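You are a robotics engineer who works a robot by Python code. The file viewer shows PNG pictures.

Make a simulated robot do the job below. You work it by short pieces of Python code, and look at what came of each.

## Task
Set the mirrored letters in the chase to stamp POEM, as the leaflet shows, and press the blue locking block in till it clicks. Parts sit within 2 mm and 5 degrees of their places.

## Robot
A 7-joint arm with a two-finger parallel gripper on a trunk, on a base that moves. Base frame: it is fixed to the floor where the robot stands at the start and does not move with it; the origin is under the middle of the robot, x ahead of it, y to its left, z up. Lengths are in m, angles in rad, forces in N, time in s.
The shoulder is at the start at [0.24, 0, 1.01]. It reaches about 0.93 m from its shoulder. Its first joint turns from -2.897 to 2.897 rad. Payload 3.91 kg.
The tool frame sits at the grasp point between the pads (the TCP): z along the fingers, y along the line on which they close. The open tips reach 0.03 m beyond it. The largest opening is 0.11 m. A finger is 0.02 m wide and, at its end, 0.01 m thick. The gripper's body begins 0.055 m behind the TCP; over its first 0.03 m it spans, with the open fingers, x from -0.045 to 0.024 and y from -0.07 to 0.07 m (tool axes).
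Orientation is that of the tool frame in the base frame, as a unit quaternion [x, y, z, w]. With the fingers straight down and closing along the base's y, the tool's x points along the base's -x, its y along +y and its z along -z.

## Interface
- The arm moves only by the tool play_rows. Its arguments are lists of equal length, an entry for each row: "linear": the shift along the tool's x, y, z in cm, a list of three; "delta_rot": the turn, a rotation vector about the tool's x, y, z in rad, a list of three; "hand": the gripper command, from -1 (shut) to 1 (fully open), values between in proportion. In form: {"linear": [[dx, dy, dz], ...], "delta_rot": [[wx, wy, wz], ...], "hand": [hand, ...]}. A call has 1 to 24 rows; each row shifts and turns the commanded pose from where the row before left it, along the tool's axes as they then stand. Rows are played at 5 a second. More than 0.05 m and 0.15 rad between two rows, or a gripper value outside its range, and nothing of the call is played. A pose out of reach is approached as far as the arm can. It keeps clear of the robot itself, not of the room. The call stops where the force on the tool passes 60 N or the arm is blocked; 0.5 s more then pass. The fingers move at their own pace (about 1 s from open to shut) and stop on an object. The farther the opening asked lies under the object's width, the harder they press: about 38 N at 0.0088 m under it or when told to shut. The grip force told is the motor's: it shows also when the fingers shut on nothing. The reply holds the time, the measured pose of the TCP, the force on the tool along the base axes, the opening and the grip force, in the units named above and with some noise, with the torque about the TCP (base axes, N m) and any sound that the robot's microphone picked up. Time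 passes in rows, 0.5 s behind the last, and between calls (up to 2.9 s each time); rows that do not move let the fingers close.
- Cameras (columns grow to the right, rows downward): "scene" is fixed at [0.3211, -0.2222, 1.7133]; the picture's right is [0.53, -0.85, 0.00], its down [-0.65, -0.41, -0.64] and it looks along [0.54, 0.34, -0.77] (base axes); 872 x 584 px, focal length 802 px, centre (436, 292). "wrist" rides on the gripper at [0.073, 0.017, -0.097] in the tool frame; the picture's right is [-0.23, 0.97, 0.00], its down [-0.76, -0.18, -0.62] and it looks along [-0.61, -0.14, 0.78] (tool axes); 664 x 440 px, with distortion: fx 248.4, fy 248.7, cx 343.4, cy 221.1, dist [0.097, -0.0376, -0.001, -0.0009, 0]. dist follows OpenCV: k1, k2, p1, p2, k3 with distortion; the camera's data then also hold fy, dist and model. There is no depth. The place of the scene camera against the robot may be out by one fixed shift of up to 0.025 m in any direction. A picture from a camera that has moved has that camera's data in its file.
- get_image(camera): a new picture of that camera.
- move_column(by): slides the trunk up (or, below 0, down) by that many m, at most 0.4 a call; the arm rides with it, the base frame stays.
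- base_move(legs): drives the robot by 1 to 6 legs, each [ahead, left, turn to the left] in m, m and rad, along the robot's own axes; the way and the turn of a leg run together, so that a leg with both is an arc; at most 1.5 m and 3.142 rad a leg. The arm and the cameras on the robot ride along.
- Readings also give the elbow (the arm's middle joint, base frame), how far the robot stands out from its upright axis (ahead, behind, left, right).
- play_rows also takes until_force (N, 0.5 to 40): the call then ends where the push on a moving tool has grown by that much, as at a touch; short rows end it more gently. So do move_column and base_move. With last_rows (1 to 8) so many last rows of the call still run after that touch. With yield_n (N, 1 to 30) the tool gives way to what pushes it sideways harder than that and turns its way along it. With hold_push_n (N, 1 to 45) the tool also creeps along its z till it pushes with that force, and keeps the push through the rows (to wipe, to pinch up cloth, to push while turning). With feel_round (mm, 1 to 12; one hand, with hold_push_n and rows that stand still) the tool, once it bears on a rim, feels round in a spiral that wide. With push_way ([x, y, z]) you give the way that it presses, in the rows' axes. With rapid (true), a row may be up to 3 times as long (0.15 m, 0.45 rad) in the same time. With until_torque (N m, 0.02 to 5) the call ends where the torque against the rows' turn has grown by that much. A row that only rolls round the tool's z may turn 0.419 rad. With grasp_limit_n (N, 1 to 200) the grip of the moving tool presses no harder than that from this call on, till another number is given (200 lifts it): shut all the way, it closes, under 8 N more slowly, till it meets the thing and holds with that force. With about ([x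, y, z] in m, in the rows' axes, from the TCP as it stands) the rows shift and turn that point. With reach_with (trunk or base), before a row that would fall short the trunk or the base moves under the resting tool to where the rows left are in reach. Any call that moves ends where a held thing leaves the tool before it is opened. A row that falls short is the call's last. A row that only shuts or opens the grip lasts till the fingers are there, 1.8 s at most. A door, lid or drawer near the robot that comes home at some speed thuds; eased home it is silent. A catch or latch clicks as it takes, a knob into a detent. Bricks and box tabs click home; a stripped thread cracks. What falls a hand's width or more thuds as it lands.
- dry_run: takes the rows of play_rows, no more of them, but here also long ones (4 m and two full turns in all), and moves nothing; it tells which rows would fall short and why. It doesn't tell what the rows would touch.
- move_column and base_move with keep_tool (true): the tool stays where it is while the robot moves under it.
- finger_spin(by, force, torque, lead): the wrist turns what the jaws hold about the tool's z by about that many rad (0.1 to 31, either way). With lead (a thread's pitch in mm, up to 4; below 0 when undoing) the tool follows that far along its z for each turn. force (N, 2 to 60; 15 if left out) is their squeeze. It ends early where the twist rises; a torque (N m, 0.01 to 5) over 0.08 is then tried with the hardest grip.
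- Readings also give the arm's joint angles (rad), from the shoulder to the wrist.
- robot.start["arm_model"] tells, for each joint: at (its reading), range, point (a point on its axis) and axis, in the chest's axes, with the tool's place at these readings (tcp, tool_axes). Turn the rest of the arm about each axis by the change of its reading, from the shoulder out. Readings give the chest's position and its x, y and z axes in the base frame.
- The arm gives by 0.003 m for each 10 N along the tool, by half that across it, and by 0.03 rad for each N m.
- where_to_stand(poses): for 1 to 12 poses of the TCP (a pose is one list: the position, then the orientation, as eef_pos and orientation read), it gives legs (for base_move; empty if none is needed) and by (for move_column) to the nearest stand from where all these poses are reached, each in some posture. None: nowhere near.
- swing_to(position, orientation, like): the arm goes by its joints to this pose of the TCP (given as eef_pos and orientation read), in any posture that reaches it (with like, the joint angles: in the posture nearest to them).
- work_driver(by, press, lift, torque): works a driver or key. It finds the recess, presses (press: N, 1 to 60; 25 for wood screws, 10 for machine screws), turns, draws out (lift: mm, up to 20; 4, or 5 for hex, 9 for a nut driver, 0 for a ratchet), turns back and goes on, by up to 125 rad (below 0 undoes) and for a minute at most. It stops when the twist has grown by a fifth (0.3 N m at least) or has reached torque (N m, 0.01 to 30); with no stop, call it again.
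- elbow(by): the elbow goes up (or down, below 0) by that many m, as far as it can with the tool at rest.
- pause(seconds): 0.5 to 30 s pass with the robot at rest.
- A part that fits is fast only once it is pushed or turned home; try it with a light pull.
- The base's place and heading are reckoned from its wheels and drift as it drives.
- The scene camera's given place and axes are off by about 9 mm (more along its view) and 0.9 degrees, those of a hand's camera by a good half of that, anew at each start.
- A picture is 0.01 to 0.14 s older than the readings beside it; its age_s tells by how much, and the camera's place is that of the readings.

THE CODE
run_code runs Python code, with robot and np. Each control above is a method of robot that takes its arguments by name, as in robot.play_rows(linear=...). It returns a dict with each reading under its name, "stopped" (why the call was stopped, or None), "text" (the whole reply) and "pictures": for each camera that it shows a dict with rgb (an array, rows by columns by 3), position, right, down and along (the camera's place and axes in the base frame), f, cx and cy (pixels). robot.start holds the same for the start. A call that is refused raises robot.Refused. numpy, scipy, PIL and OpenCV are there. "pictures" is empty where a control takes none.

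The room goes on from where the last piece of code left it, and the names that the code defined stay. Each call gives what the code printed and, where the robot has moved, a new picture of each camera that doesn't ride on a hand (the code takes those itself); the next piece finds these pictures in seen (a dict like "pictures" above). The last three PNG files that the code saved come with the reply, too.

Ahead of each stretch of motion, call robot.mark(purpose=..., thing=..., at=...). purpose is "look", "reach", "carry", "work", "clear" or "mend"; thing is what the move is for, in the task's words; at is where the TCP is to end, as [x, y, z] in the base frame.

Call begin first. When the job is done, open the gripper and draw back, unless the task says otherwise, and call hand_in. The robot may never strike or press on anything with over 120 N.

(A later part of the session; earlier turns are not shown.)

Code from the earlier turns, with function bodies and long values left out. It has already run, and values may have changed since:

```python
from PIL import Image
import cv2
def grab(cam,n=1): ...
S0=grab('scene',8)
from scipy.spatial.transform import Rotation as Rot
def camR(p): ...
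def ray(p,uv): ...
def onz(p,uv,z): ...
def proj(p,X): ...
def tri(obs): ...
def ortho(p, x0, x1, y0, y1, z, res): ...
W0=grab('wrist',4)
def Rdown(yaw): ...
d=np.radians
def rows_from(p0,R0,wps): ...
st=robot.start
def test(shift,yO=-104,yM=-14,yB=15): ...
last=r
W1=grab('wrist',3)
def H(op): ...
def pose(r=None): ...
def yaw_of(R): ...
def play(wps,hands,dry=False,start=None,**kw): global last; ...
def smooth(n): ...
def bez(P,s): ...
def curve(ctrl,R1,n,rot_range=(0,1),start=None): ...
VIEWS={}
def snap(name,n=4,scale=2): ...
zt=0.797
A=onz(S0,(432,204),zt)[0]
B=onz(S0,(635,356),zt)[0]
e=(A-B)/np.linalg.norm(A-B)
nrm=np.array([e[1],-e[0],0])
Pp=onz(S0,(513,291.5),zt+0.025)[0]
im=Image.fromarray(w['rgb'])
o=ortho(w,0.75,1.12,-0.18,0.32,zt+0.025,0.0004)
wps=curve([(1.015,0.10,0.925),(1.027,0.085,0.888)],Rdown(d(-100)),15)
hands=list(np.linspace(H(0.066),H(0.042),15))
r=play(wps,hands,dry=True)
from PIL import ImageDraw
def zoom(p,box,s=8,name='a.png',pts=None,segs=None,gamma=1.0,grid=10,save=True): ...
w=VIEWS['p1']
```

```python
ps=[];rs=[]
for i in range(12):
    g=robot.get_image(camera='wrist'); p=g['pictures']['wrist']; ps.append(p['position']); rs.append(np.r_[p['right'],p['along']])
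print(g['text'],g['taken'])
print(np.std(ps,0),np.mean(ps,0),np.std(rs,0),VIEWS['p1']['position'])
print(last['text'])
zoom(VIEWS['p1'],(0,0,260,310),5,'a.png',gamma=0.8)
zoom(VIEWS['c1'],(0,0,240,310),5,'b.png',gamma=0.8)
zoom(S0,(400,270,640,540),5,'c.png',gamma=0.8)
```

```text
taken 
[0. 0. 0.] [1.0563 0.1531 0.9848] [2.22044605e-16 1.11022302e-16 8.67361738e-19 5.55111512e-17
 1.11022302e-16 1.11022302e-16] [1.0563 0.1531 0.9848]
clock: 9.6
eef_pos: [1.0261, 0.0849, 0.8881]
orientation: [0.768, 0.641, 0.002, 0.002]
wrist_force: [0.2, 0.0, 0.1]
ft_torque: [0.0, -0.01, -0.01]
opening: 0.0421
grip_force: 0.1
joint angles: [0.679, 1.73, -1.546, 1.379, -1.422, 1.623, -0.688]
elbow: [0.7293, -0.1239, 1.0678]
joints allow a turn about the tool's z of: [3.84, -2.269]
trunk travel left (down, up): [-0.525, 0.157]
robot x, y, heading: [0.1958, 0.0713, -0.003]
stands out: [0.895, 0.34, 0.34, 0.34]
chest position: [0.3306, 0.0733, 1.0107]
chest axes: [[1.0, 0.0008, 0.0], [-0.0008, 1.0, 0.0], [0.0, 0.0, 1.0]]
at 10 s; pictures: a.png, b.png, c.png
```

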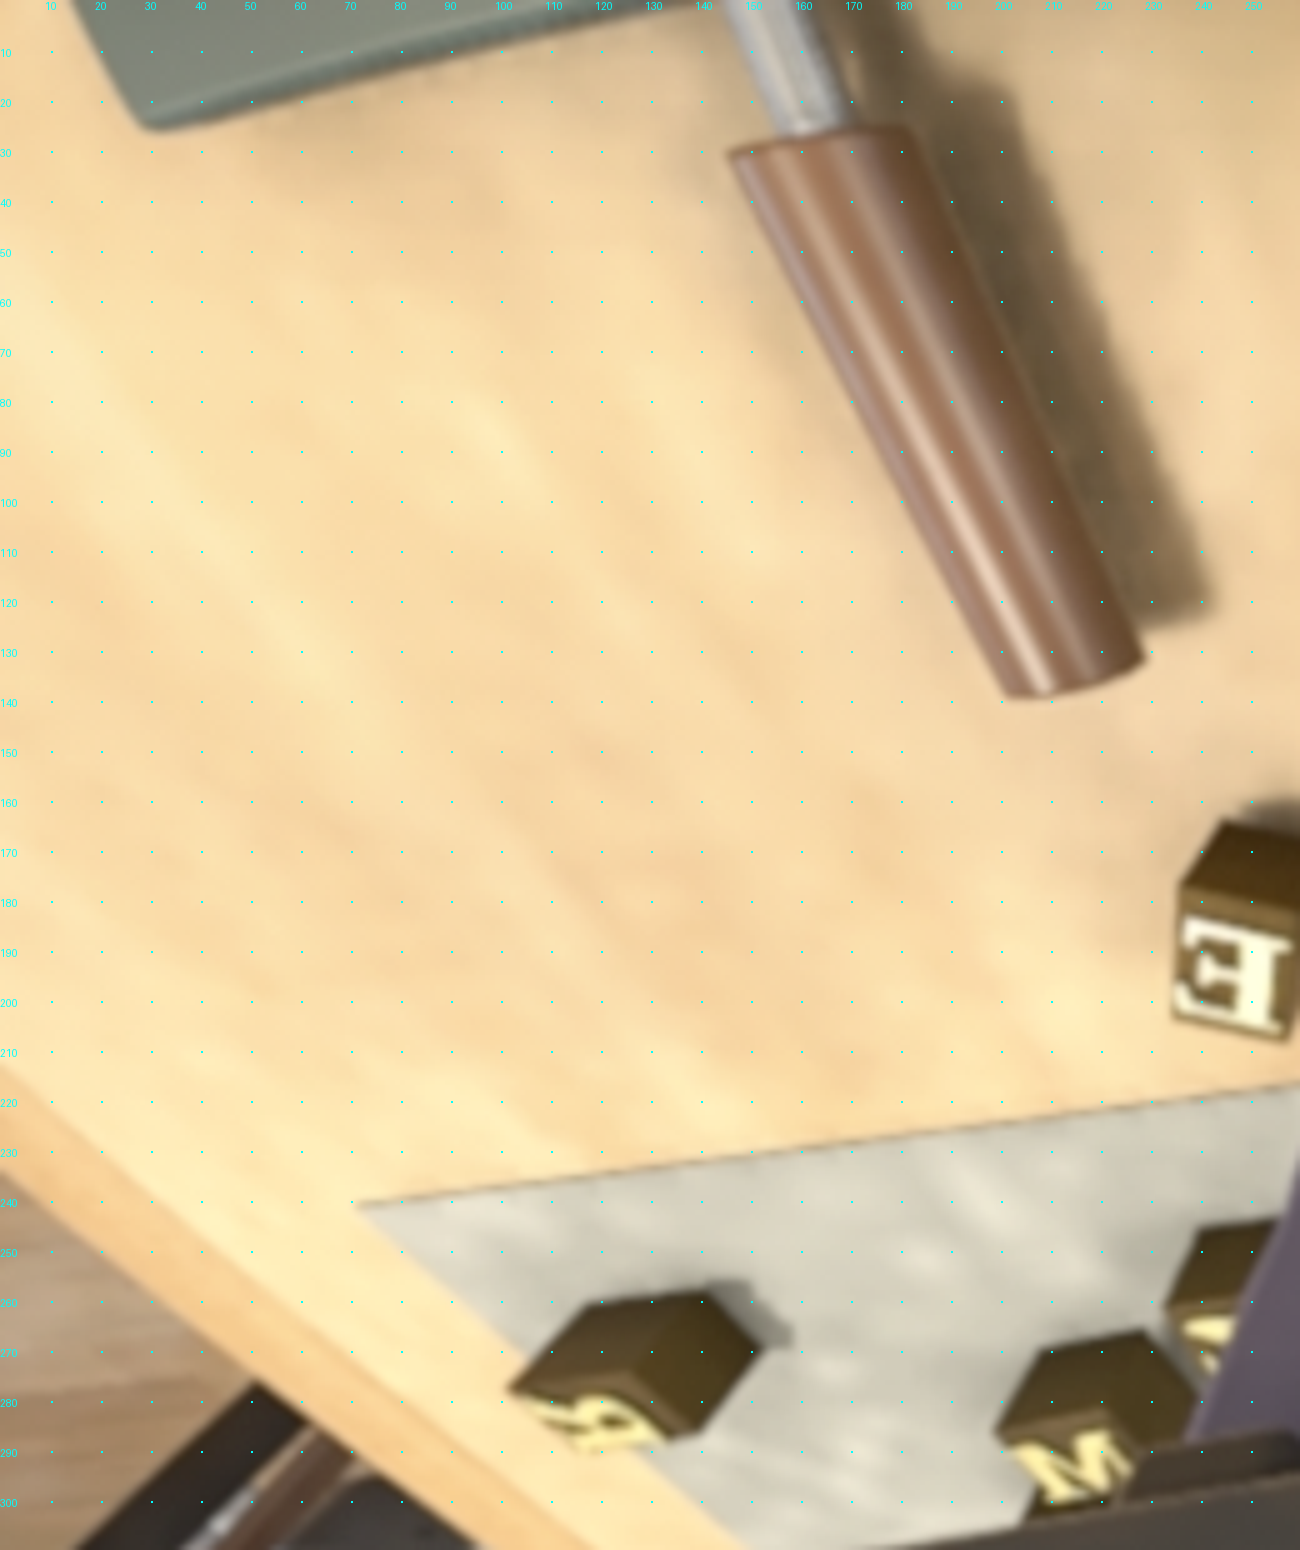

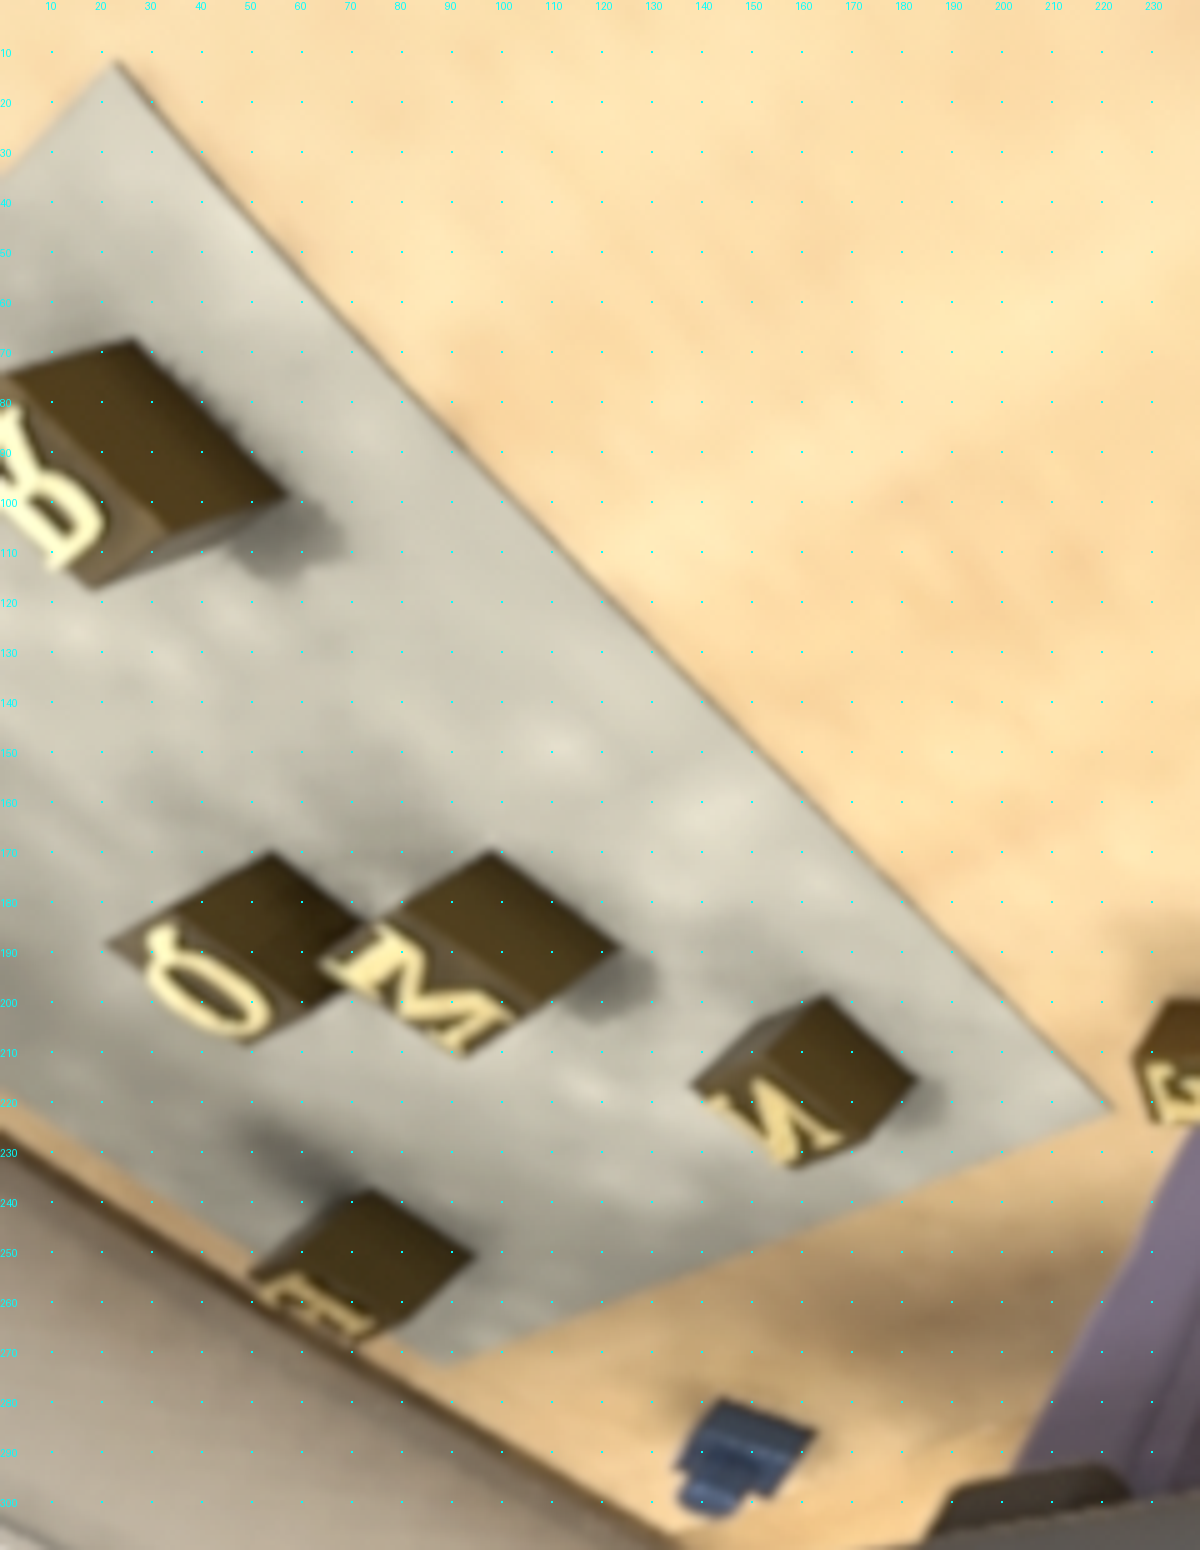

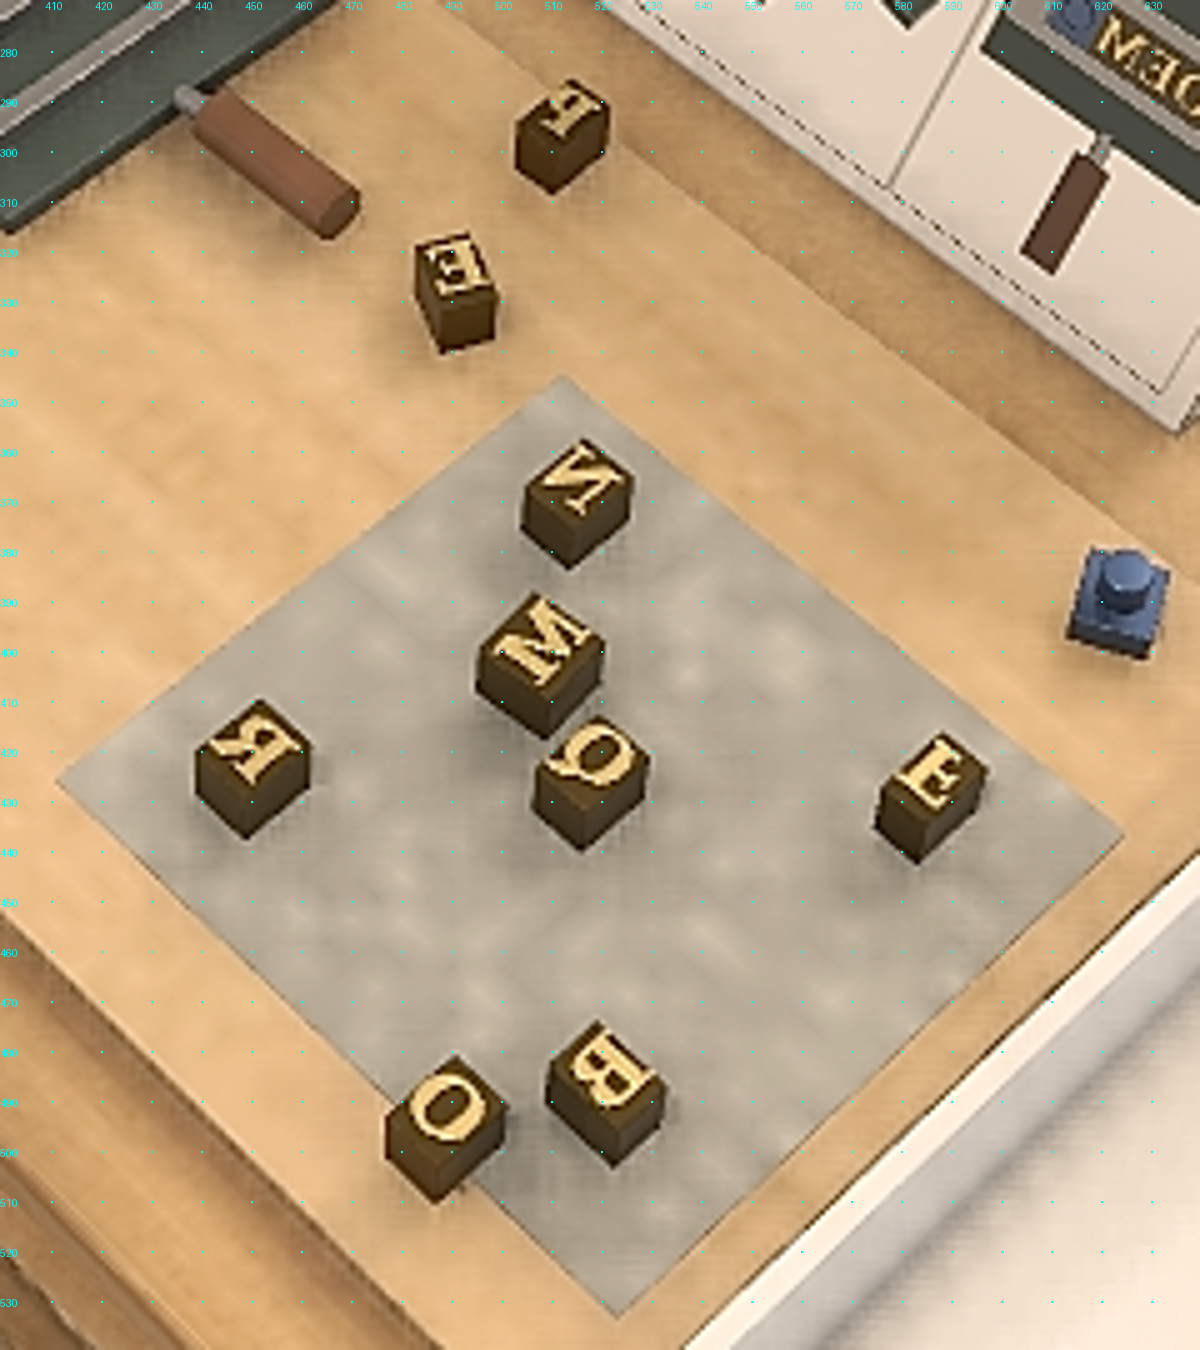

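```python
from scipy.optimize import least_squares
from scipy.ndimage import map_coordinates
VIEWS['W0']=W0;VIEWS['W1']=W1;VIEWS['S0']=S0
allw=[VIEWS[k] for k in ['W0','W1','c1','p1']]
CT=np.mean([w['R'].inv().apply(w['position']-w['tcp']) for w in allw],0)
CR=Rot.from_matrix([w['R'].inv().as_matrix()@camR(w) for w in allw]).mean()
print(CT,CR.as_matrix().T)
def toolpose(w):
    R=Rot.from_matrix(camR(w))*CR.inv(); return np.array(w['position'])-R.apply(CT),R
PAR={};SIG={};MU={}
def setp(k,v,s=None):
    PAR[k]=float(v)
    if s: SIG[k]=s;MU[k]=float(v)
for a in 'xyz':
    setp('wt'+a,0,0.004);setp('wr'+a,0,0.008);setp('st'+a,0,0.02);setp('sr'+a,0,0.015)
def v3(P,k): return np.array([P.get(k+a,0.) for a in 'xyz'])
def tp(P,vn):
    w=VIEWS[vn]
    if '_tp' not in w: w['_tp']=toolpose(w)
    p,R=w['_tp']
    return p+v3(P,vn+'_t'),Rot.from_rotvec(v3(P,vn+'_r'))*R
def cam(P,vn):
    w=VIEWS[vn];q={k:w[k] for k in ('f','cx','cy','fy','dist','rgb') if k in w}
    if vn.startswith('S'):
        M=Rot.from_rotvec(v3(P,'sr')).as_matrix()@Rot.from_matrix(camR(w)).as_matrix();q['position']=w['position']+v3(P,'st')
    else:
        p,R=tp(P,vn)
        M=(R*Rot.from_rotvec(v3(P,'wr'))*CR).as_matrix();q['position']=p+R.apply(CT+v3(P,'wt'))
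    q['right'],q['down'],q['along']=M.T
    return q
def addview(vn,st_=0.0003,sr_=0.0008):
    for a in 'xyz': setp(vn+'_t'+a,0,st_);setp(vn+'_r'+a,0,sr_)
addview('c1');addview('p1');addview('W1',0.001,0.002)
setp('zb',0.797,0.02);setp('h',0.024,0.005);setp('b',0.022,0.005)
def lpt(P,L,su,sr,top):
    th=P[L+'th'];u=np.array([np.cos(th),np.sin(th),0]);r_=np.array([np.sin(th),-np.cos(th),0])
    return np.array([P[L+'x'],P[L+'y'],P['zb']+P.get(L+'dz',0)+top*P['h']])+u*su*P['b']/2+r_*sr*P[L+'w']/2
setp('Px',1.028);setp('Py',0.085);setp('Pth',d(-10));setp('Pw',0.015,0.01)
PTS=[]
def free(n,obs,onboard=True):
    X=onz(VIEWS[obs[0][0]],obs[0][1],0.797)[0]
    setp(n+'x',X[0]);setp(n+'y',X[1])
    for vn,uv in obs: PTS.append((vn,lambda P,n=n:np.array([P[n+'x'],P[n+'y'],P['zb']]),uv,0.6))
free('snl',[('c1',(22.8,11.3)),('S0',(410.5,425.7)),('p1',(70.8,240.5))])
free('sfl',[('c1',(223,221.3)),('S0',(511.8,344.3))])
free('sfr',[('c1',(88,273)),('S0',(624.5,436.5))])
free('snr',[('W1',(128.5,254.8)),('S0',(523,533))])
free('bnl',[('W1',(333.2,244.3)),('S0',(280.5,331))])
free('bfl',[('c1',(464.7,197.8)),('S0',(433.5,229))])
TMP=[]
for vn,uv,c in [('p1',(309.7,136.7),(-1,-1,0)),('p1',(342,130.7),(1,-1,0)),('p1',(306.8,148.3),(-1,-1,1)),('p1',(312.7,169.8),(-1,1,1)),('p1',(346.7,163.5),(1,1,1)),
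  ('c1',(294.5,232.3),(-1,-1,0)),('c1',(304.7,245.5),(1,-1,0)),('c1',(292,262.5),(1,1,1)),('S0',(509.8,308.3),(-1,1,0)),('S0',(502.5,302),(-1,-1,0)),('S0',(514,285.5),(1,-1,1)),('S0',(521.3,290.5),(1,1,1))]:
    TMP.append((vn,lambda P,c=c:lpt(P,'P',*c),uv,0.6))
def solve(names,pts,edges=(),verbose=True,loss='soft_l1'):
    names=list(names)
    def res(x):
        P=dict(PAR);P.update(zip(names,x));cams={};out=[]
        def C(vn):
            if vn not in cams: cams[vn]=cam(P,vn)
            return cams[vn]
        for vn,f,uv,s in pts: out.append((proj(C(vn),f(P))[0]-uv)/s)
        for e in edges:
            A,B=e['f'](P);X=A+(B-A)*e['t'][:,None]
            out.append((((proj(C(e['vn']),X)-e['uv'])*e['n']).sum(1)+e['pol']*P.get('biasS' if e['vn'][0]=='S' else 'biasW',0))/e['s'])
        out.append(np.array([(P[k]-MU[k])/SIG[k] for k in names if k in SIG]))
        return np.concatenate(out)
    x0=np.array([PAR[k] for k in names])
    s=least_squares(res,x0,x_scale=np.array([SIG.get(k,0.003) for k in names]),loss=loss,f_scale=1.5,max_nfev=25)
    PAR.update(zip(names,s.x))
    sd=np.sqrt(np.diag(np.linalg.pinv(s.jac.T@s.jac)))
    if verbose: print('rms',np.sqrt(np.mean(s.fun**2)),len(s.fun))
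    return dict(zip(names,sd)),s
def show(sd,keys):
    print('; '.join(f"{k} {np.degrees(PAR[k]):.2f}±{np.degrees(sd.get(k,0)):.2f}°" if (k.endswith('th') or k[:2] in('wr','sr') or '_r' in k) else f"{k} {PAR[k]*1000:.2f}±{sd.get(k,0)*1000:.2f}" for k in keys))
sd,s=solve(PAR.keys(),PTS+TMP)
show(sd,[k for k in PAR if '_' not in k])
print(s.fun[:2*len(PTS+TMP)].round(1))
# finger tips as the nominal and fitted camera see them
for vn in ['p1','c1','W1']:
    p,R=tp(PAR,vn);op=VIEWS[vn]['opening']
    T=np.array([[sx*0.01,sy*op/2,0.03] for sy in(-1,1) for sx in(1,-1)])
    print(vn,proj(cam(PAR,vn),p+R.apply(T)).round(1).tolist(),proj(VIEWS[vn],p+R.apply(T)).round(1).tolist())
zoom(W1,(215,140,475,240),6,'a.png',gamma=0.8)
```

```text
[ 0.07270257  0.01768478 -0.09740699] [[-2.26960377e-01  9.73903990e-01  7.60463197e-05]
 [-7.61242211e-01 -1.77352581e-01 -6.23743824e-01]
 [-6.07453112e-01 -1.41623023e-01  7.81628835e-01]]
rms 0.3985531328664436 84
wtx 2.76±1.19; wrx -0.19±0.19°; stx 18.21±9.87; srx 0.88±0.38°; wty 3.34±1.27; wry -0.08±0.21°; sty -2.45±7.49; sry 0.06±0.46°; wtz 0.68±3.91; wrz 0.38±0.26°; stz 7.44±8.19; srz 0.70±0.33°; zb 806.72±4.38; h 20.78±0.76; b 23.40±0.43; Px 1023.18±0.94; Py 95.20±0.79; Pth -13.18±0.79°; Pw 14.89±0.45; snlx 770.42±1.46; snly 104.68±0.92; sflx 954.48±0.82; sfly 56.65±0.91; sfrx 903.11±1.41; sfry -137.87±1.77; snrx 719.64±2.28; snry -89.57±1.66; bnlx 799.70±1.86; bnly 349.06±1.63; bflx 1088.59±2.22; bfly 273.60±1.49
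[-0.1 -0.3  0.3 -0.7  0.1  0.2  0.1  0.3 -0.3  0.3  0.1 -0.1  0.1  0.
 -0.1 -0.5  0.1 -0.2 -0.   0.8 -0.3  0.2 -0.3 -0.2 -0.1 -0.7  0.1  0.1
  0.2 -0.1 -0.1  0.4  0.2 -0.7 -0.6  0.1  0.2  0.   0.8  0.2 -0.6 -0.
  0.1  0.2 -0.3  1.4 -0.1 -0.7  0.4  0.2]
p1 [[298.4, 183.7], [309.4, 210.9], [370.1, 168.1], [375.6, 197.6]] [[302.4, 177.6], [313.1, 205.6], [375.4, 162.1], [380.2, 192.5]]
c1 [[275.8, 188.5], [288.5, 215.0], [395.4, 162.4], [398.8, 192.9]] [[279.4, 182.3], [291.8, 209.6], [401.1, 156.3], [403.8, 187.8]]
W1 [[243.5, 195.2], [258.7, 220.8], [434.0, 153.6], [434.2, 185.7]] [[246.6, 189.2], [261.5, 215.7], [440.4, 147.9], [439.7, 181.0]]
at 10 s; pictures: a.png
```

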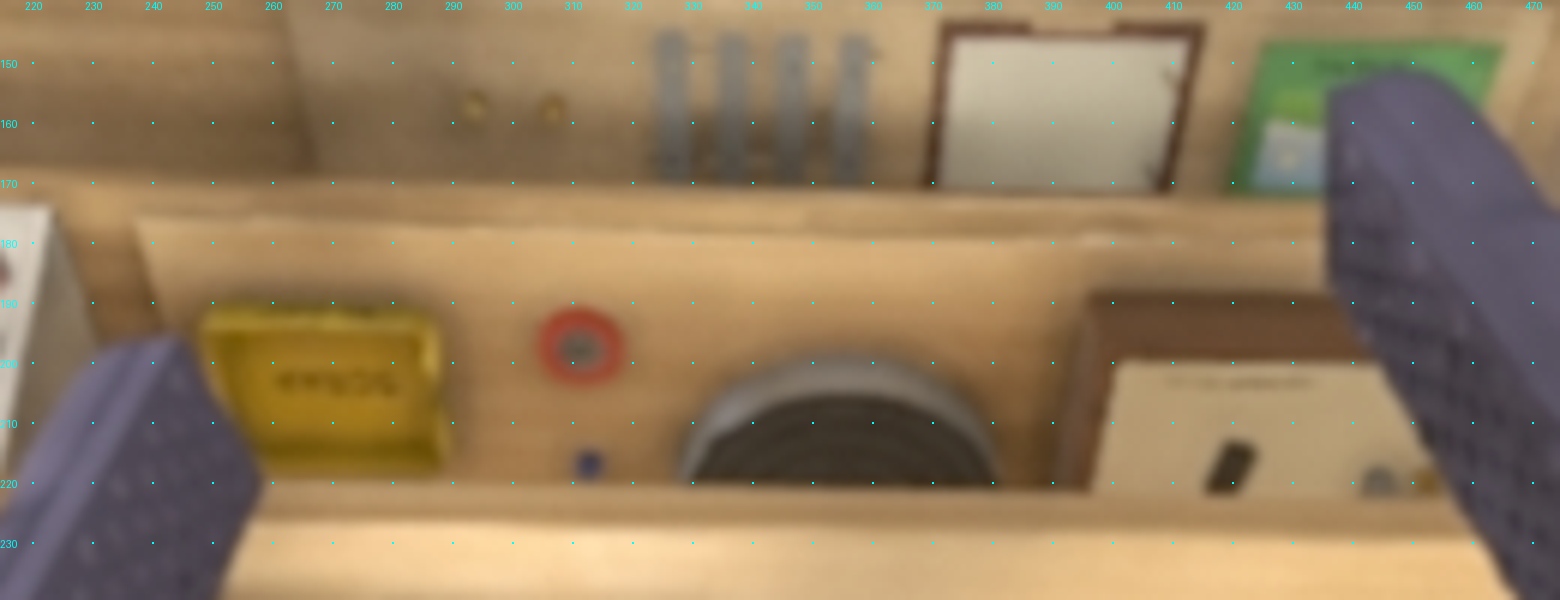

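```python
setp('fw',0.01,0.0005);setp('fg',0,0.001);setp('fz',0.03,0.0004)
def fpt(P,vn,sx,sy):
    p,R=tp(P,vn);return p+R.apply([sx*P['fw'],sy*(VIEWS[vn]['opening']/2+P['fg']),P['fz']])
FING=[]
for vn,c,uv in [('p1',(1,-1),(298.3,184.2)),('p1',(-1,-1),(308.8,210.3)),('p1',(1,1),(372.4,168.3)),('c1',(1,-1),(275.5,188.8)),('c1',(-1,-1),(287.8,214.3)),('c1',(1,1),(397.7,162.7)),('W1',(1,-1),(244,195)),('W1',(-1,-1),(258.5,220)),('W1',(1,1),(435.6,155)),('W1',(-1,1),(435.5,185.5))]:
    FING.append((vn,lambda P,vn=vn,c=c:fpt(P,vn,*c),uv,0.6))
# chase frame: origin at red stop's inner face, channel middle; a toward the grey end; v = letters' up
for k,v in dict(Cx=1.04,Cy=0.22,Cth=d(76),cw=0.012,ro=0.019,cl=0.095,sg=0.02,sr_=0.02,zp=0.008,zr=0.016,pv1=0.03,pv0=0.04,pa0=0.02,pa1=0.12).items(): setp(k.replace('sr_','sred'),v)
def cpt(P,a,v,z,C='C'):
    th=P[C+'th'];return np.array([P[C+'x']-a*np.sin(th)+v*np.cos(th),P[C+'y']+a*np.cos(th)+v*np.sin(th),P['zb']+z])
CF=dict(gi0=lambda P,C:cpt(P,P['cl'],-P['cw'],P['zr'],C),gi1=lambda P,C:cpt(P,P['cl'],P['cw'],P['zr'],C),
 go0=lambda P,C:cpt(P,P['cl']+P['sg'],-P['ro'],P['zr'],C),go1=lambda P,C:cpt(P,P['cl']+P['sg'],P['ro'],P['zr'],C),
 ri0=lambda P,C:cpt(P,0,-P['cw'],P['zr'],C),ri1=lambda P,C:cpt(P,0,P['cw'],P['zr'],C),rb1=lambda P,C:cpt(P,0,P['cw'],P['zp'],C),rb0=lambda P,C:cpt(P,0,-P['cw'],P['zp'],C),
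 ro0=lambda P,C:cpt(P,-P['sred'],-P['ro'],P['zr'],C),ro1=lambda P,C:cpt(P,-P['sred'],P['ro'],P['zr'],C),
 pg0=lambda P,C:cpt(P,P['pa1'],-P['pv0'],P['zp'],C),pg1=lambda P,C:cpt(P,P['pa1'],P['pv1'],P['zp'],C),pr0=lambda P,C:cpt(P,-P['pa0'],-P['pv0'],P['zp'],C),pr1=lambda P,C:cpt(P,-P['pa0'],P['pv1'],P['zp'],C))
CH=[]
for vn,dd in dict(c1=dict(gi0=(344.2,102.3),gi1=(375.3,86.5),go0=(322,80.8),go1=(378.3,50.5),ri0=(385.5,205.3),ro0=(382.5,222.3),pg0=(298.3,87.8),pg1=(404,31.5),pr0=(364.7,222.5)),
   p1=dict(pg0=(29,25)),
   S0=dict(gi0=(398.8,291.3),gi1=(388.2,282),go0=(392.8,301.3),go1=(375.2,285.7),ri0=(447,257),ri1=(437.3,249),ro0=(460.1,253.7),ro1=(441.7,240),pg0=(401.3,314),pg1=(366.5,283.3),pr0=(469.5,264.7),pr1=(434.5,237.2),rb1=(437.5,252.3))).items():
    for k,uv in dd.items(): CH.append((vn,lambda P,k=k:CF[k](P,'C'),uv,1.5 if vn=='p1' else 0.6))
sd,s=solve(PAR.keys(),PTS+TMP+FING+CH)
show(sd,[k for k in PAR if '_' not in k])
print(s.fun[2*len(PTS+TMP):2*len(PTS+TMP+FING+CH)].round(1))
# other letters: first guess from the scene picture
cs_=cam(PAR,'S0')
for L,uv,th,w_ in [('E',(490.2,322.7),38,0.015),('M',(507.7,397.5),80,0.022),('O',(489,491),-12,0.018),('N',(515.5,365),-12,0.018),('Q',(518.5,420.7),-12,0.018),('R',(450.5,418.3),-12,0.018),('F',(586,424.5),168,0.014),('B',(520.5,483),-102,0.016)]:
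    X=onz(cs_,uv,PAR['zb']+PAR['h'])[0];setp(L+'x',X[0]);setp(L+'y',X[1]);setp(L+'th',d(th));setp(L+'w',w_,0.01)
def boxsegs(P,L):
    c=[(-1,-1),(-1,1),(1,1),(1,-1)];S=[]
    for i in range(4):
        a,b=c[i],c[(i+1)%4];S+=[((*a,0),(*b,0)),((*a,1),(*b,1)),((*a,0),(*a,1))]
    return S
def drawletters(vn,Ls):
    c=cam(PAR,vn);return [proj(c,[lpt(PAR,L,*a),lpt(PAR,L,*b)]) for L in Ls for a,b in boxsegs(PAR,L)]
zoom(S0,(400,270,640,540),5,'c.png',segs=drawletters('S0','PEMONQRFB'))
zoom(VIEWS['c1'],(0,50,320,310),4,'b.png',segs=drawletters('c1','PEMNQRF'))
zoom(VIEWS['p1'],(90,115,360,310),5,'a.png',segs=drawletters('p1','PEMNR'))
```

```text
rms 0.42499582229863814 153
wtx 3.56±0.64; wrx -0.15±0.13°; stx 23.45±5.96; srx 0.84±0.32°; wty 2.79±0.37; wry -0.07±0.16°; sty -3.51±6.45; sry 0.26±0.33°; wtz -0.48±0.89; wrz 0.09±0.13°; stz 10.17±5.65; srz 0.93±0.21°; zb 808.22±1.02; h 20.52±0.72; b 23.40±0.38; Px 1022.97±0.34; Py 95.89±0.50; Pth -12.80±0.74°; Pw 14.96±0.41; snlx 770.46±0.92; snly 104.14±0.66; sflx 954.50±0.69; sfly 57.04±0.81; sfrx 904.18±0.99; sfry -137.49±1.23; snrx 721.03±1.46; snry -89.81±1.34; bnlx 799.02±1.31; bnly 348.94±1.22; bflx 1087.21±1.14; bfly 274.30±0.83; fw 9.74±0.14; fg 0.87±0.26; fz 30.01±0.40; Cx 1035.16±0.83; Cy 223.77±0.56; Cth 75.54±0.19°; cw 11.70±0.25; ro 20.13±0.25; cl 98.07±0.71; sg 18.02±0.36; sred 1.04±0.04°; zp 10.11±0.78; zr 19.80±0.87; pv1 38.66±0.41; pv0 39.31±0.36; pa0 19.28±0.88; pa1 117.53±0.82
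[-0.1 -0.1 -0.   0.1 -0.1  0.2  0.5 -0.1  0.4  0.1 -0.5  0.4 -0.4  0.3
 -0.3  0.1  0.2 -1.1  0.1 -0.2 -0.2 -0.1 -0.3  0.6  0.1 -0.2  0.5 -0.
 -0.3  0.2  0.5 -0.8  0.1  0.5 -0.  -0.6 -0.2  0.2 -0.2  0.1 -0.4 -0.
 -0.1  0.7  0.3 -0.3 -0.2 -0.1  1.1 -0.1 -0.3 -0.5  0.2  0.2  0.6 -0.3
  0.  -0.9  0.5  0.3 -0.  -0.2  0.   0.5 -0.5  1.2]
at 10 s; pictures: c.png, b.png, a.png
```

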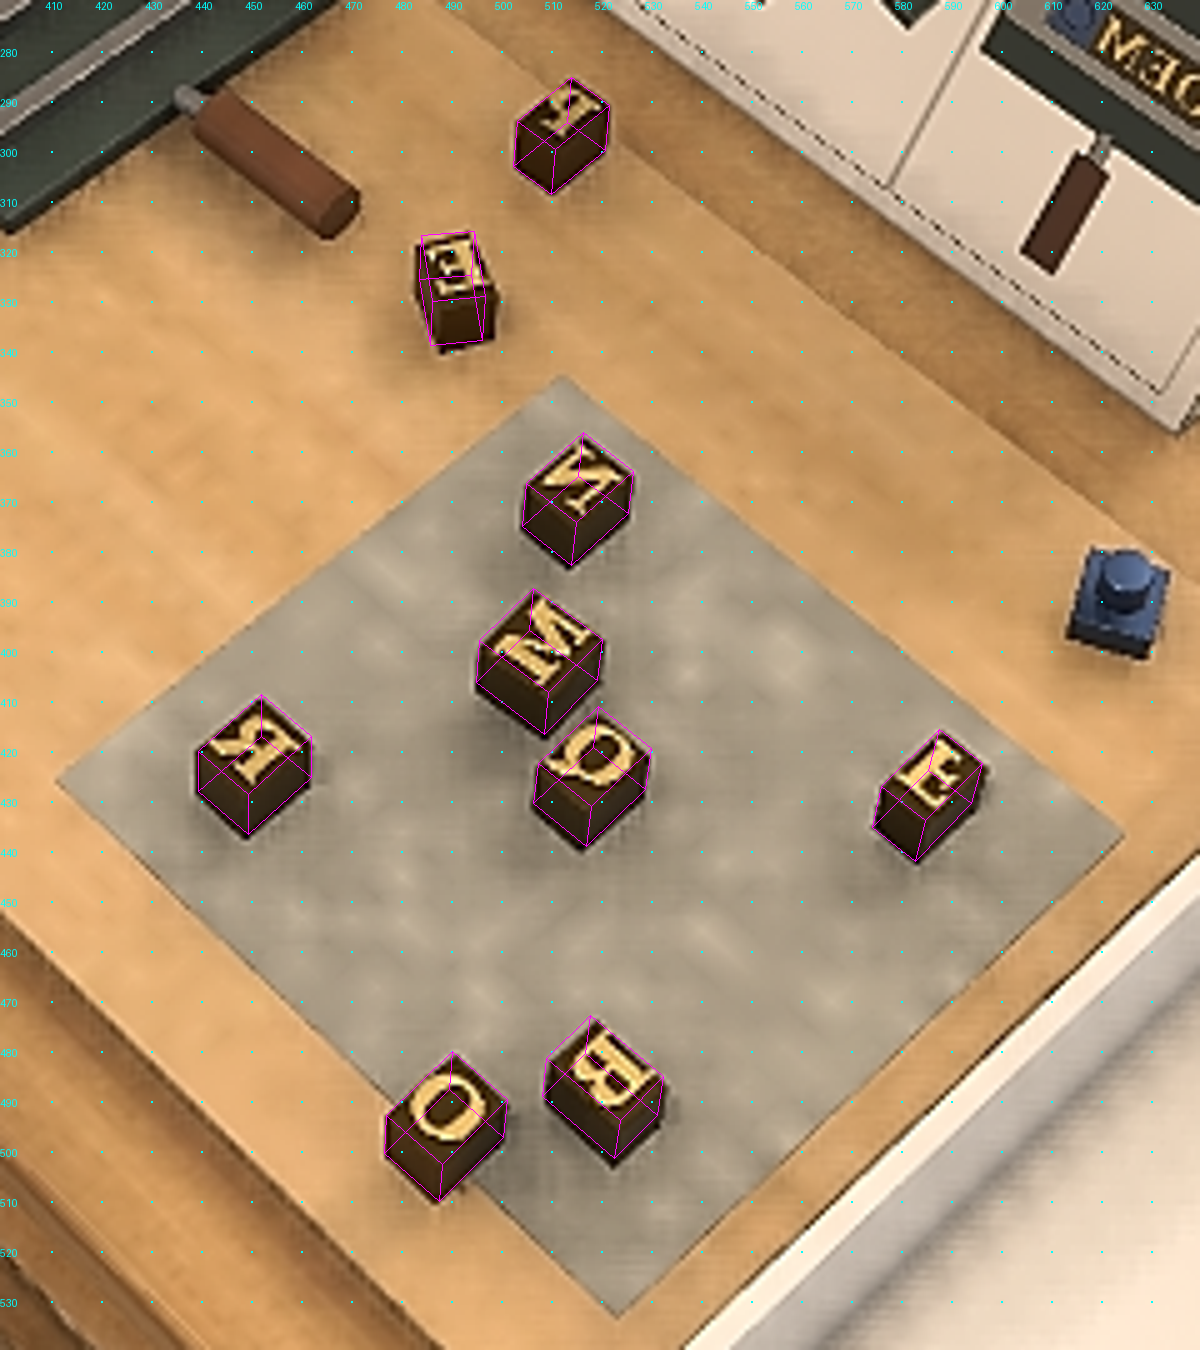

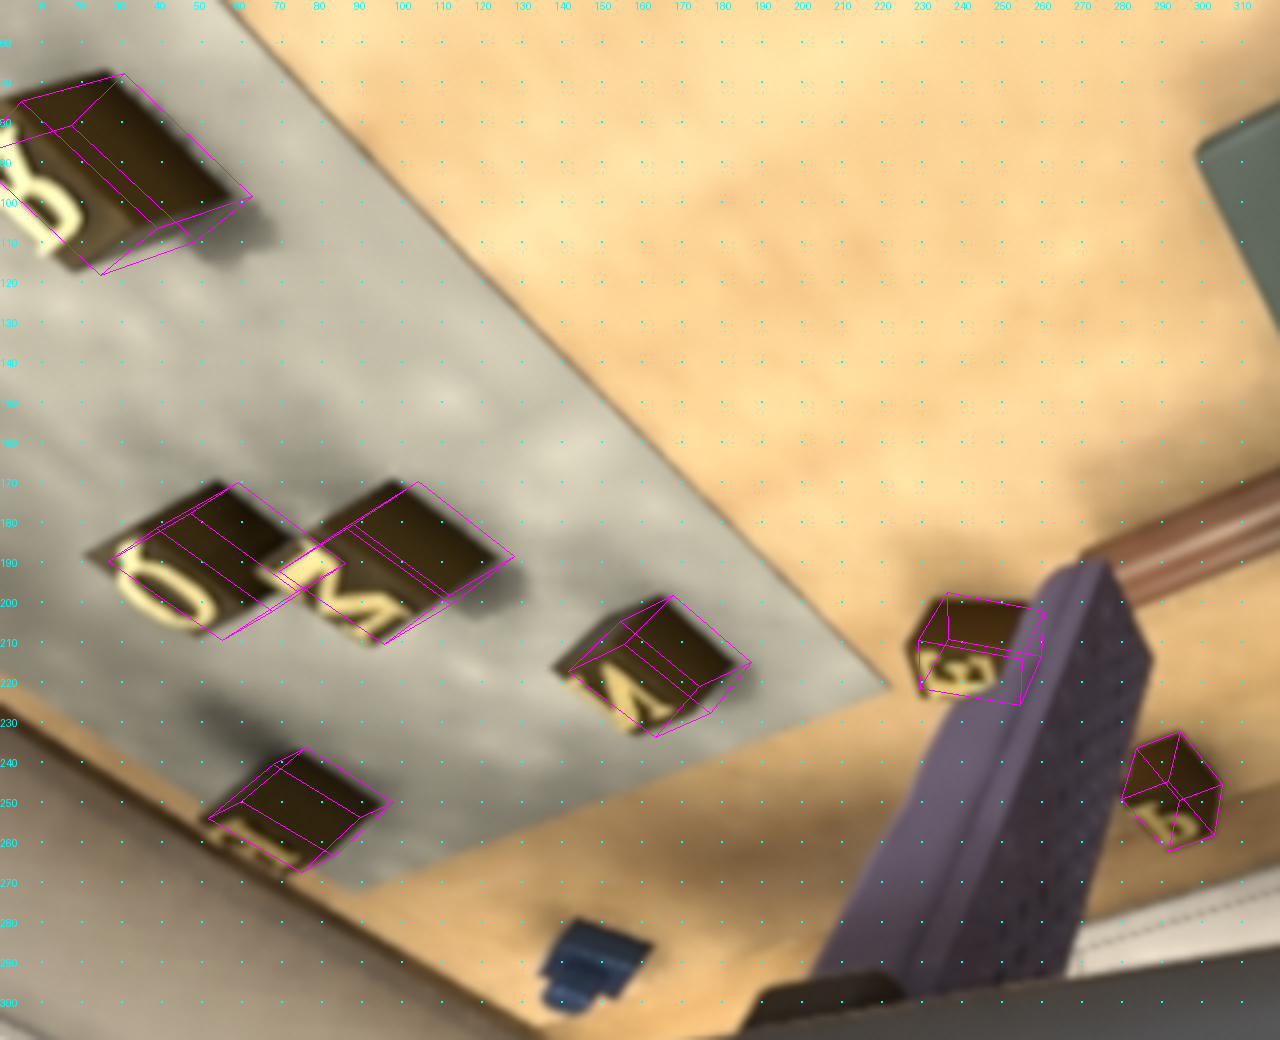

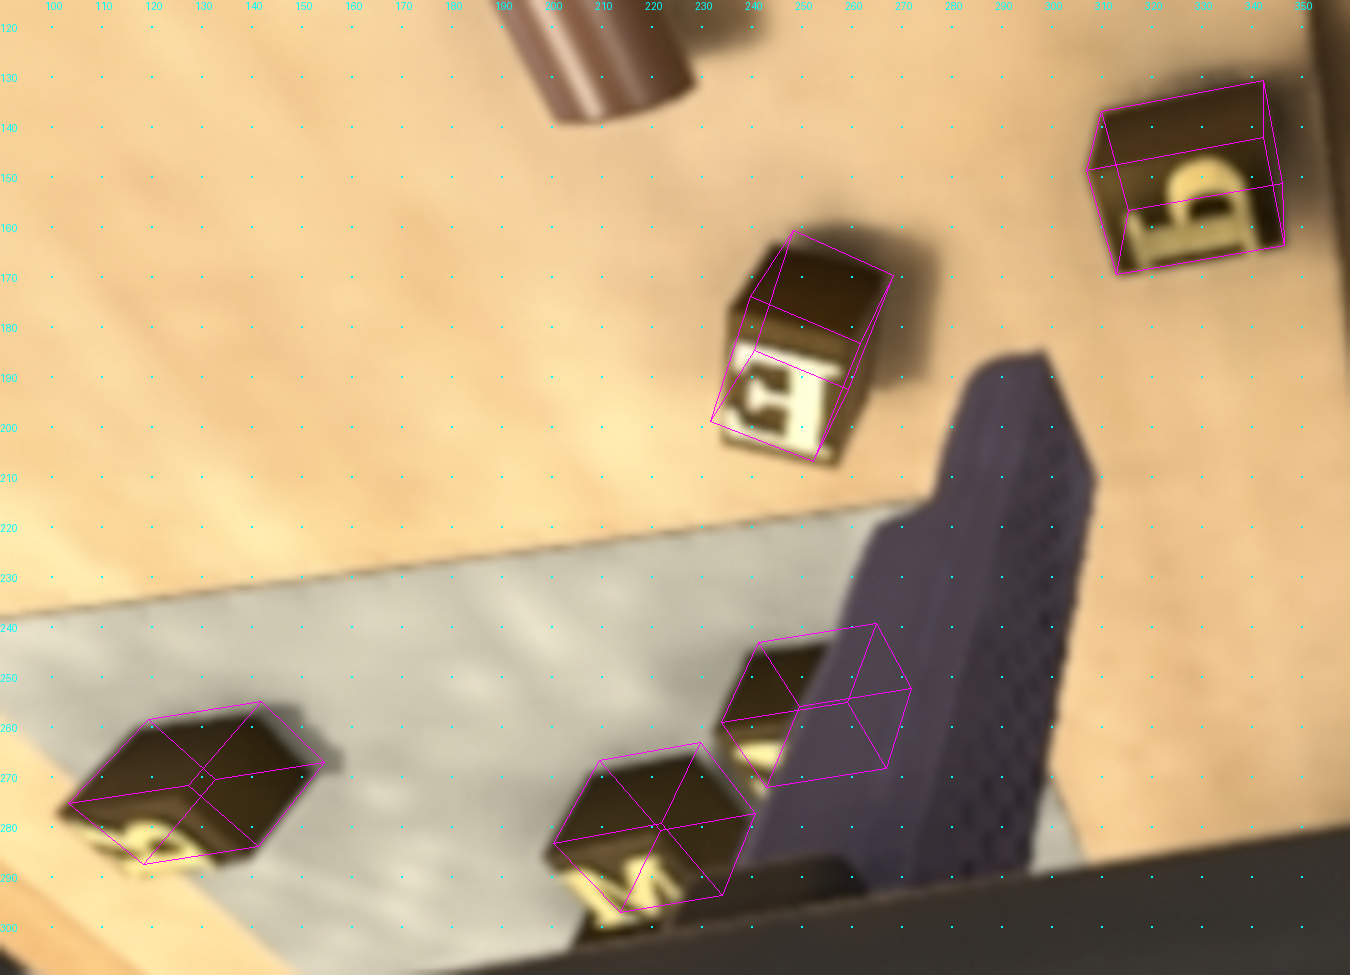

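```python
from scipy.ndimage import gaussian_filter, gaussian_filter1d
def gray(vn):
    w=VIEWS[vn]
    if '_g' not in w:
        w['_g']=(w['rgb'].astype(float)@[0.4,0.4,0.2])
    return w['_g']
def gripmask(vn):
    w=VIEWS[vn]
    if '_m' in w: return w['_m']
    m=np.zeros(w['rgb'].shape[:2],np.uint8)
    if vn[0]!='S':
        cv2.fillPoly(m,[np.array([(0,440),(20,400),(85,385),(135,314),(538,253),(606,330),(664,380),(664,440)])],1)
        a=w['rgb'].astype(int);pur=((a[...,2]-a[...,1])>6)&((a[...,0]-a[...,1])>2)&(a[...,2]>=a[...,0]-4)
        pur=cv2.morphologyEx(pur.astype(np.uint8),cv2.MORPH_OPEN,np.ones((3,3)))
        m|=cv2.morphologyEx(pur,cv2.MORPH_CLOSE,np.ones((7,7)))
        m=cv2.dilate(m,np.ones((7,7)))
    w['_m']=m;return m
def findedge(vn,f,pol,rng=3,inside=None,occl=(),thr=8,trim=2.0,s=0.4,chan=None,trange=(0,1),usemask=True,step=2.0):
    """f(P)->(A,B); normal n points away from 'inside' point; pol=+1: brighter outside"""
    c=cam(PAR,vn);A,B=f(PAR);a,b=proj(c,[A,B]);Lp=np.linalg.norm(b-a)
    if Lp<2*trim+1 or Lp>2000: return None
    t=np.linspace(max(trim/Lp,trange[0]),min(1-trim/Lp,trange[1]),max(2,int((Lp*(trange[1]-trange[0])-2*trim)/step)))
    X=A+(B-A)*t[:,None];uv=proj(c,X);tg=proj(c,X+(B-A)*1e-3)-uv;tg/=np.linalg.norm(tg,axis=1,keepdims=True)
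    n=np.c_[-tg[:,1],tg[:,0]]
    if inside is not None and ((proj(c,inside)[0]-uv[len(uv)//2])@n[len(uv)//2])>0: n=-n
    g=gray(vn) if chan is None else chan;m=gripmask(vn);o=np.arange(-rng-2,rng+2.01,0.125);keep=[];out=[]
    for i in range(len(t)):
        u,v=uv[i]
        if not(4<u<g.shape[1]-5 and 4<v<g.shape[0]-5) or (usemask and m[int(v+.5),int(u+.5)]): continue
        if any(cv2.pointPolygonTest(h,(float(u),float(v)),True)>-2.5 for h in occl): continue
        pr=np.mean([map_coordinates(g,[v+o*n[i,1]+k*tg[i,1],u+o*n[i,0]+k*tg[i,0]],order=1) for k in(-0.8,0,0.8)],0)
        dg=pol*gaussian_filter1d(pr,4,order=1)*8
        dd=np.where(np.abs(o)<=rng,dg,-1e9);j=int(np.argmax(dd))
        if dg[j]<thr or abs(o[j])>rng-0.2: continue
        lo=j;hi=j
        while lo>0 and dg[lo-1]>0.6*dg[j] and j-lo<14: lo-=1
        while hi<len(o)-1 and dg[hi+1]>0.6*dg[j] and hi-j<14: hi+=1
        wt=dg[lo:hi+1]-0.6*dg[j];off=(o[lo:hi+1]*wt).sum()/wt.sum()
        keep.append(i);out.append(uv[i]+off*n[i])
    if len(keep)<2: return None
    return dict(vn=vn,f=f,t=t[keep],uv=np.array(out),n=n[keep],pol=-pol,s=s*np.sqrt(max(1,len(keep)/5)))
CORN=[(a,b,c) for a in(-1,1) for b in(-1,1) for c in(0,1)]
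def hull(vn,L,fn=None):
    fn=fn or lpt
    return cv2.convexHull(proj(cam(PAR,vn),[fn(PAR,L,*c) for c in CORN]).astype(np.float32))
def silhouette(vn,L,others=(),rng=3,fn=None,**kw):
    fn=fn or lpt
    c=cam(PAR,vn);uv=proj(c,[fn(PAR,L,*k) for k in CORN]).astype(np.float32)
    idx=cv2.convexHull(uv,returnPoints=False).ravel();E=[]
    occl=[hull(vn,o) for o in others if o!=L]
    ctr=np.mean([fn(PAR,L,*k) for k in CORN],0)
    for i,j in zip(idx,np.roll(idx,-1)):
        a,b=CORN[i],CORN[j]
        e=findedge(vn,lambda P,a=a,b=b:(fn(P,L,*a),fn(P,L,*b)),1,rng,ctr,occl,**kw)
        if e:
            e['tag']=(L,a,b)
            E.append(e)
    return E
setp('biasW',0,0.4);setp('biasS',0,0.4)
setp('zs',0.001,0.003)
for L in 'MONQRFB': setp(L+'dz',0.003,0.004)
setp('Eth',d(46))
PTS=[]
def free(n,obs,zk=None):
    for vn,uv in obs: PTS.append((vn,lambda P,n=n:np.array([P[n+'x'],P[n+'y'],P['zb']+P.get(zk,0)]),uv,0.6))
free('snl',[('c1',(22.8,11.3)),('S0',(410.5,425.7)),('p1',(70.8,240.5))],'zs')
free('sfl',[('c1',(223,221.3)),('S0',(511.8,344.3))],'zs')
free('sfr',[('c1',(88,273)),('S0',(624.5,436.5))],'zs')
free('snr',[('W1',(128.5,254.8)),('S0',(523,533))],'zs')
free('bnl',[('W1',(333.2,244.3)),('S0',(280.5,331))])
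free('bfl',[('c1',(464.7,197.8)),('S0',(433.5,229))])
for L,uv in [('M',(507.7,397.5)),('O',(489,491)),('N',(515.5,365)),('Q',(518.5,420.7)),('R',(450.5,418.3)),('F',(586,424.5)),('B',(520.5,483))]:
    X=onz(cs_,uv,PAR['zb']+PAR['h']+0.003)[0];setp(L+'x',X[0]);setp(L+'y',X[1])
VIS=dict(S0='PEMONQRFB',c1='PEMNQRF',p1='PEMNR')
def alledges(VIS,rng): return [e for vn,Ls in VIS.items() for L in Ls for e in silhouette(vn,L,Ls,rng if vn[0]!='S' else min(rng,2))]
import time
for rng in (5,2.5):
    t0=time.time();ED=alledges(VIS,rng)
    sd,s=solve(PAR.keys(),PTS+FING+CH,ED);print(time.time()-t0)
show(sd,[k for k in PAR])
zoom(VIEWS['c1'],(0,50,320,310),4,'b.png',segs=drawletters('c1','PEMNQRF'),pts=np.vstack([e['uv'] for e in ED if e['vn']=='c1']))
zoom(VIEWS['p1'],(90,115,360,310),5,'a.png',segs=drawletters('p1','PEMNR'),pts=np.vstack([e['uv'] for e in ED if e['vn']=='p1']))
```

```text
rms 1.8306767619930242 782
44.96081733703613
rms 0.7182998141356919 796
14.01975703239441
wtx 3.51±0.49; wrx -0.13±0.11°; stx 23.29±3.51; srx 1.06±0.16°; wty 2.79±0.32; wry -0.11±0.09°; sty -6.38±3.40; sry 0.10±0.19°; wtz -0.16±0.84; wrz 0.07±0.13°; stz 4.42±3.54; srz 0.97±0.14°; c1_tx 0.04±0.28; c1_rx 0.01±0.04°; c1_ty 0.18±0.30; c1_ry 0.00±0.04°; c1_tz -0.01±0.25; c1_rz -0.01±0.04°; p1_tx -0.05±0.29; p1_rx -0.01±0.05°; p1_ty -0.13±0.29; p1_ry 0.00±0.04°; p1_tz -0.01±0.25; p1_rz 0.01±0.04°; W1_tx 0.00±0.93; W1_rx -0.01±0.10°; W1_ty -0.48±0.99; W1_ry -0.02±0.11°; W1_tz 0.17±0.92; W1_rz -0.07±0.11°; zb 808.13±0.84; h 20.83±0.25; b 23.42±0.24; Px 1022.90±0.29; Py 95.72±0.45; Pth -12.71±0.62°; Pw 15.35±0.26; snlx 770.91±0.80; snly 104.06±0.60; sflx 954.64±0.65; sfly 57.23±0.76; sfrx 904.27±0.90; sfry -136.86±1.08; snrx 721.45±1.20; snry -89.53±1.03; bnlx 799.84±1.19; bnly 348.67±1.16; bflx 1087.38±0.95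; bfly 274.28±0.79; fw 9.73±0.14; fg 0.79±0.25; fz 30.01±0.40; Cx 1035.30±0.76; Cy 223.77±0.54; Cth 75.59±0.19°; cw 11.69±0.25; ro 20.12±0.25; cl 98.05±0.68; sg 18.00±0.36; sred 1.04±0.04°; zp 10.25±0.68; zr 19.95±0.75; pv1 38.62±0.41; pv0 39.36±0.36; pa0 19.26±0.88; pa1 117.46±0.77; Ex 957.00±0.32; Ey 93.06±0.39; Eth 49.39±0.55°; Ew 16.42±0.27; Mx 861.57±0.56; My 11.73±0.53; Mth 81.71±0.53°; Mw 23.42±0.28; Ox 735.21±1.86; Oy -33.67±1.11; Oth -14.08±1.19°; Ow 17.77±0.39; Nx 911.45±0.44; Ny 28.74±0.48; Nth -14.89±0.77°; Nw 17.57±0.35; Qx 837.97±0.64; Qy -16.27±0.61; Qth -13.29±0.74°; Qw 17.23±0.36; Rx 795.36±0.66; Ry 58.70±0.52; Rth -14.02±0.49°; Rw 18.64±0.25; Fx 880.36±0.69; Fy -91.58±0.74; Fth 165.41±0.88°; Fw 14.61±0.36; Bx 763.90±2.00; By -61.75±1.04; Bth -104.78±1.29°; Bw 16.51±0.39; biasW 43.17±173.56; biasS -137.03±115.32; zs 0.26±0.50; Mdz 1.46±0.28; Odz 2.42±3.73; Ndz 1.27±0.25; Qdz 1.28±0.38; Rdz 1.40±0.34; Fdz 1.24±0.44; Bdz 1.99±3.82
at 10 s; pictures: b.png, a.png
```

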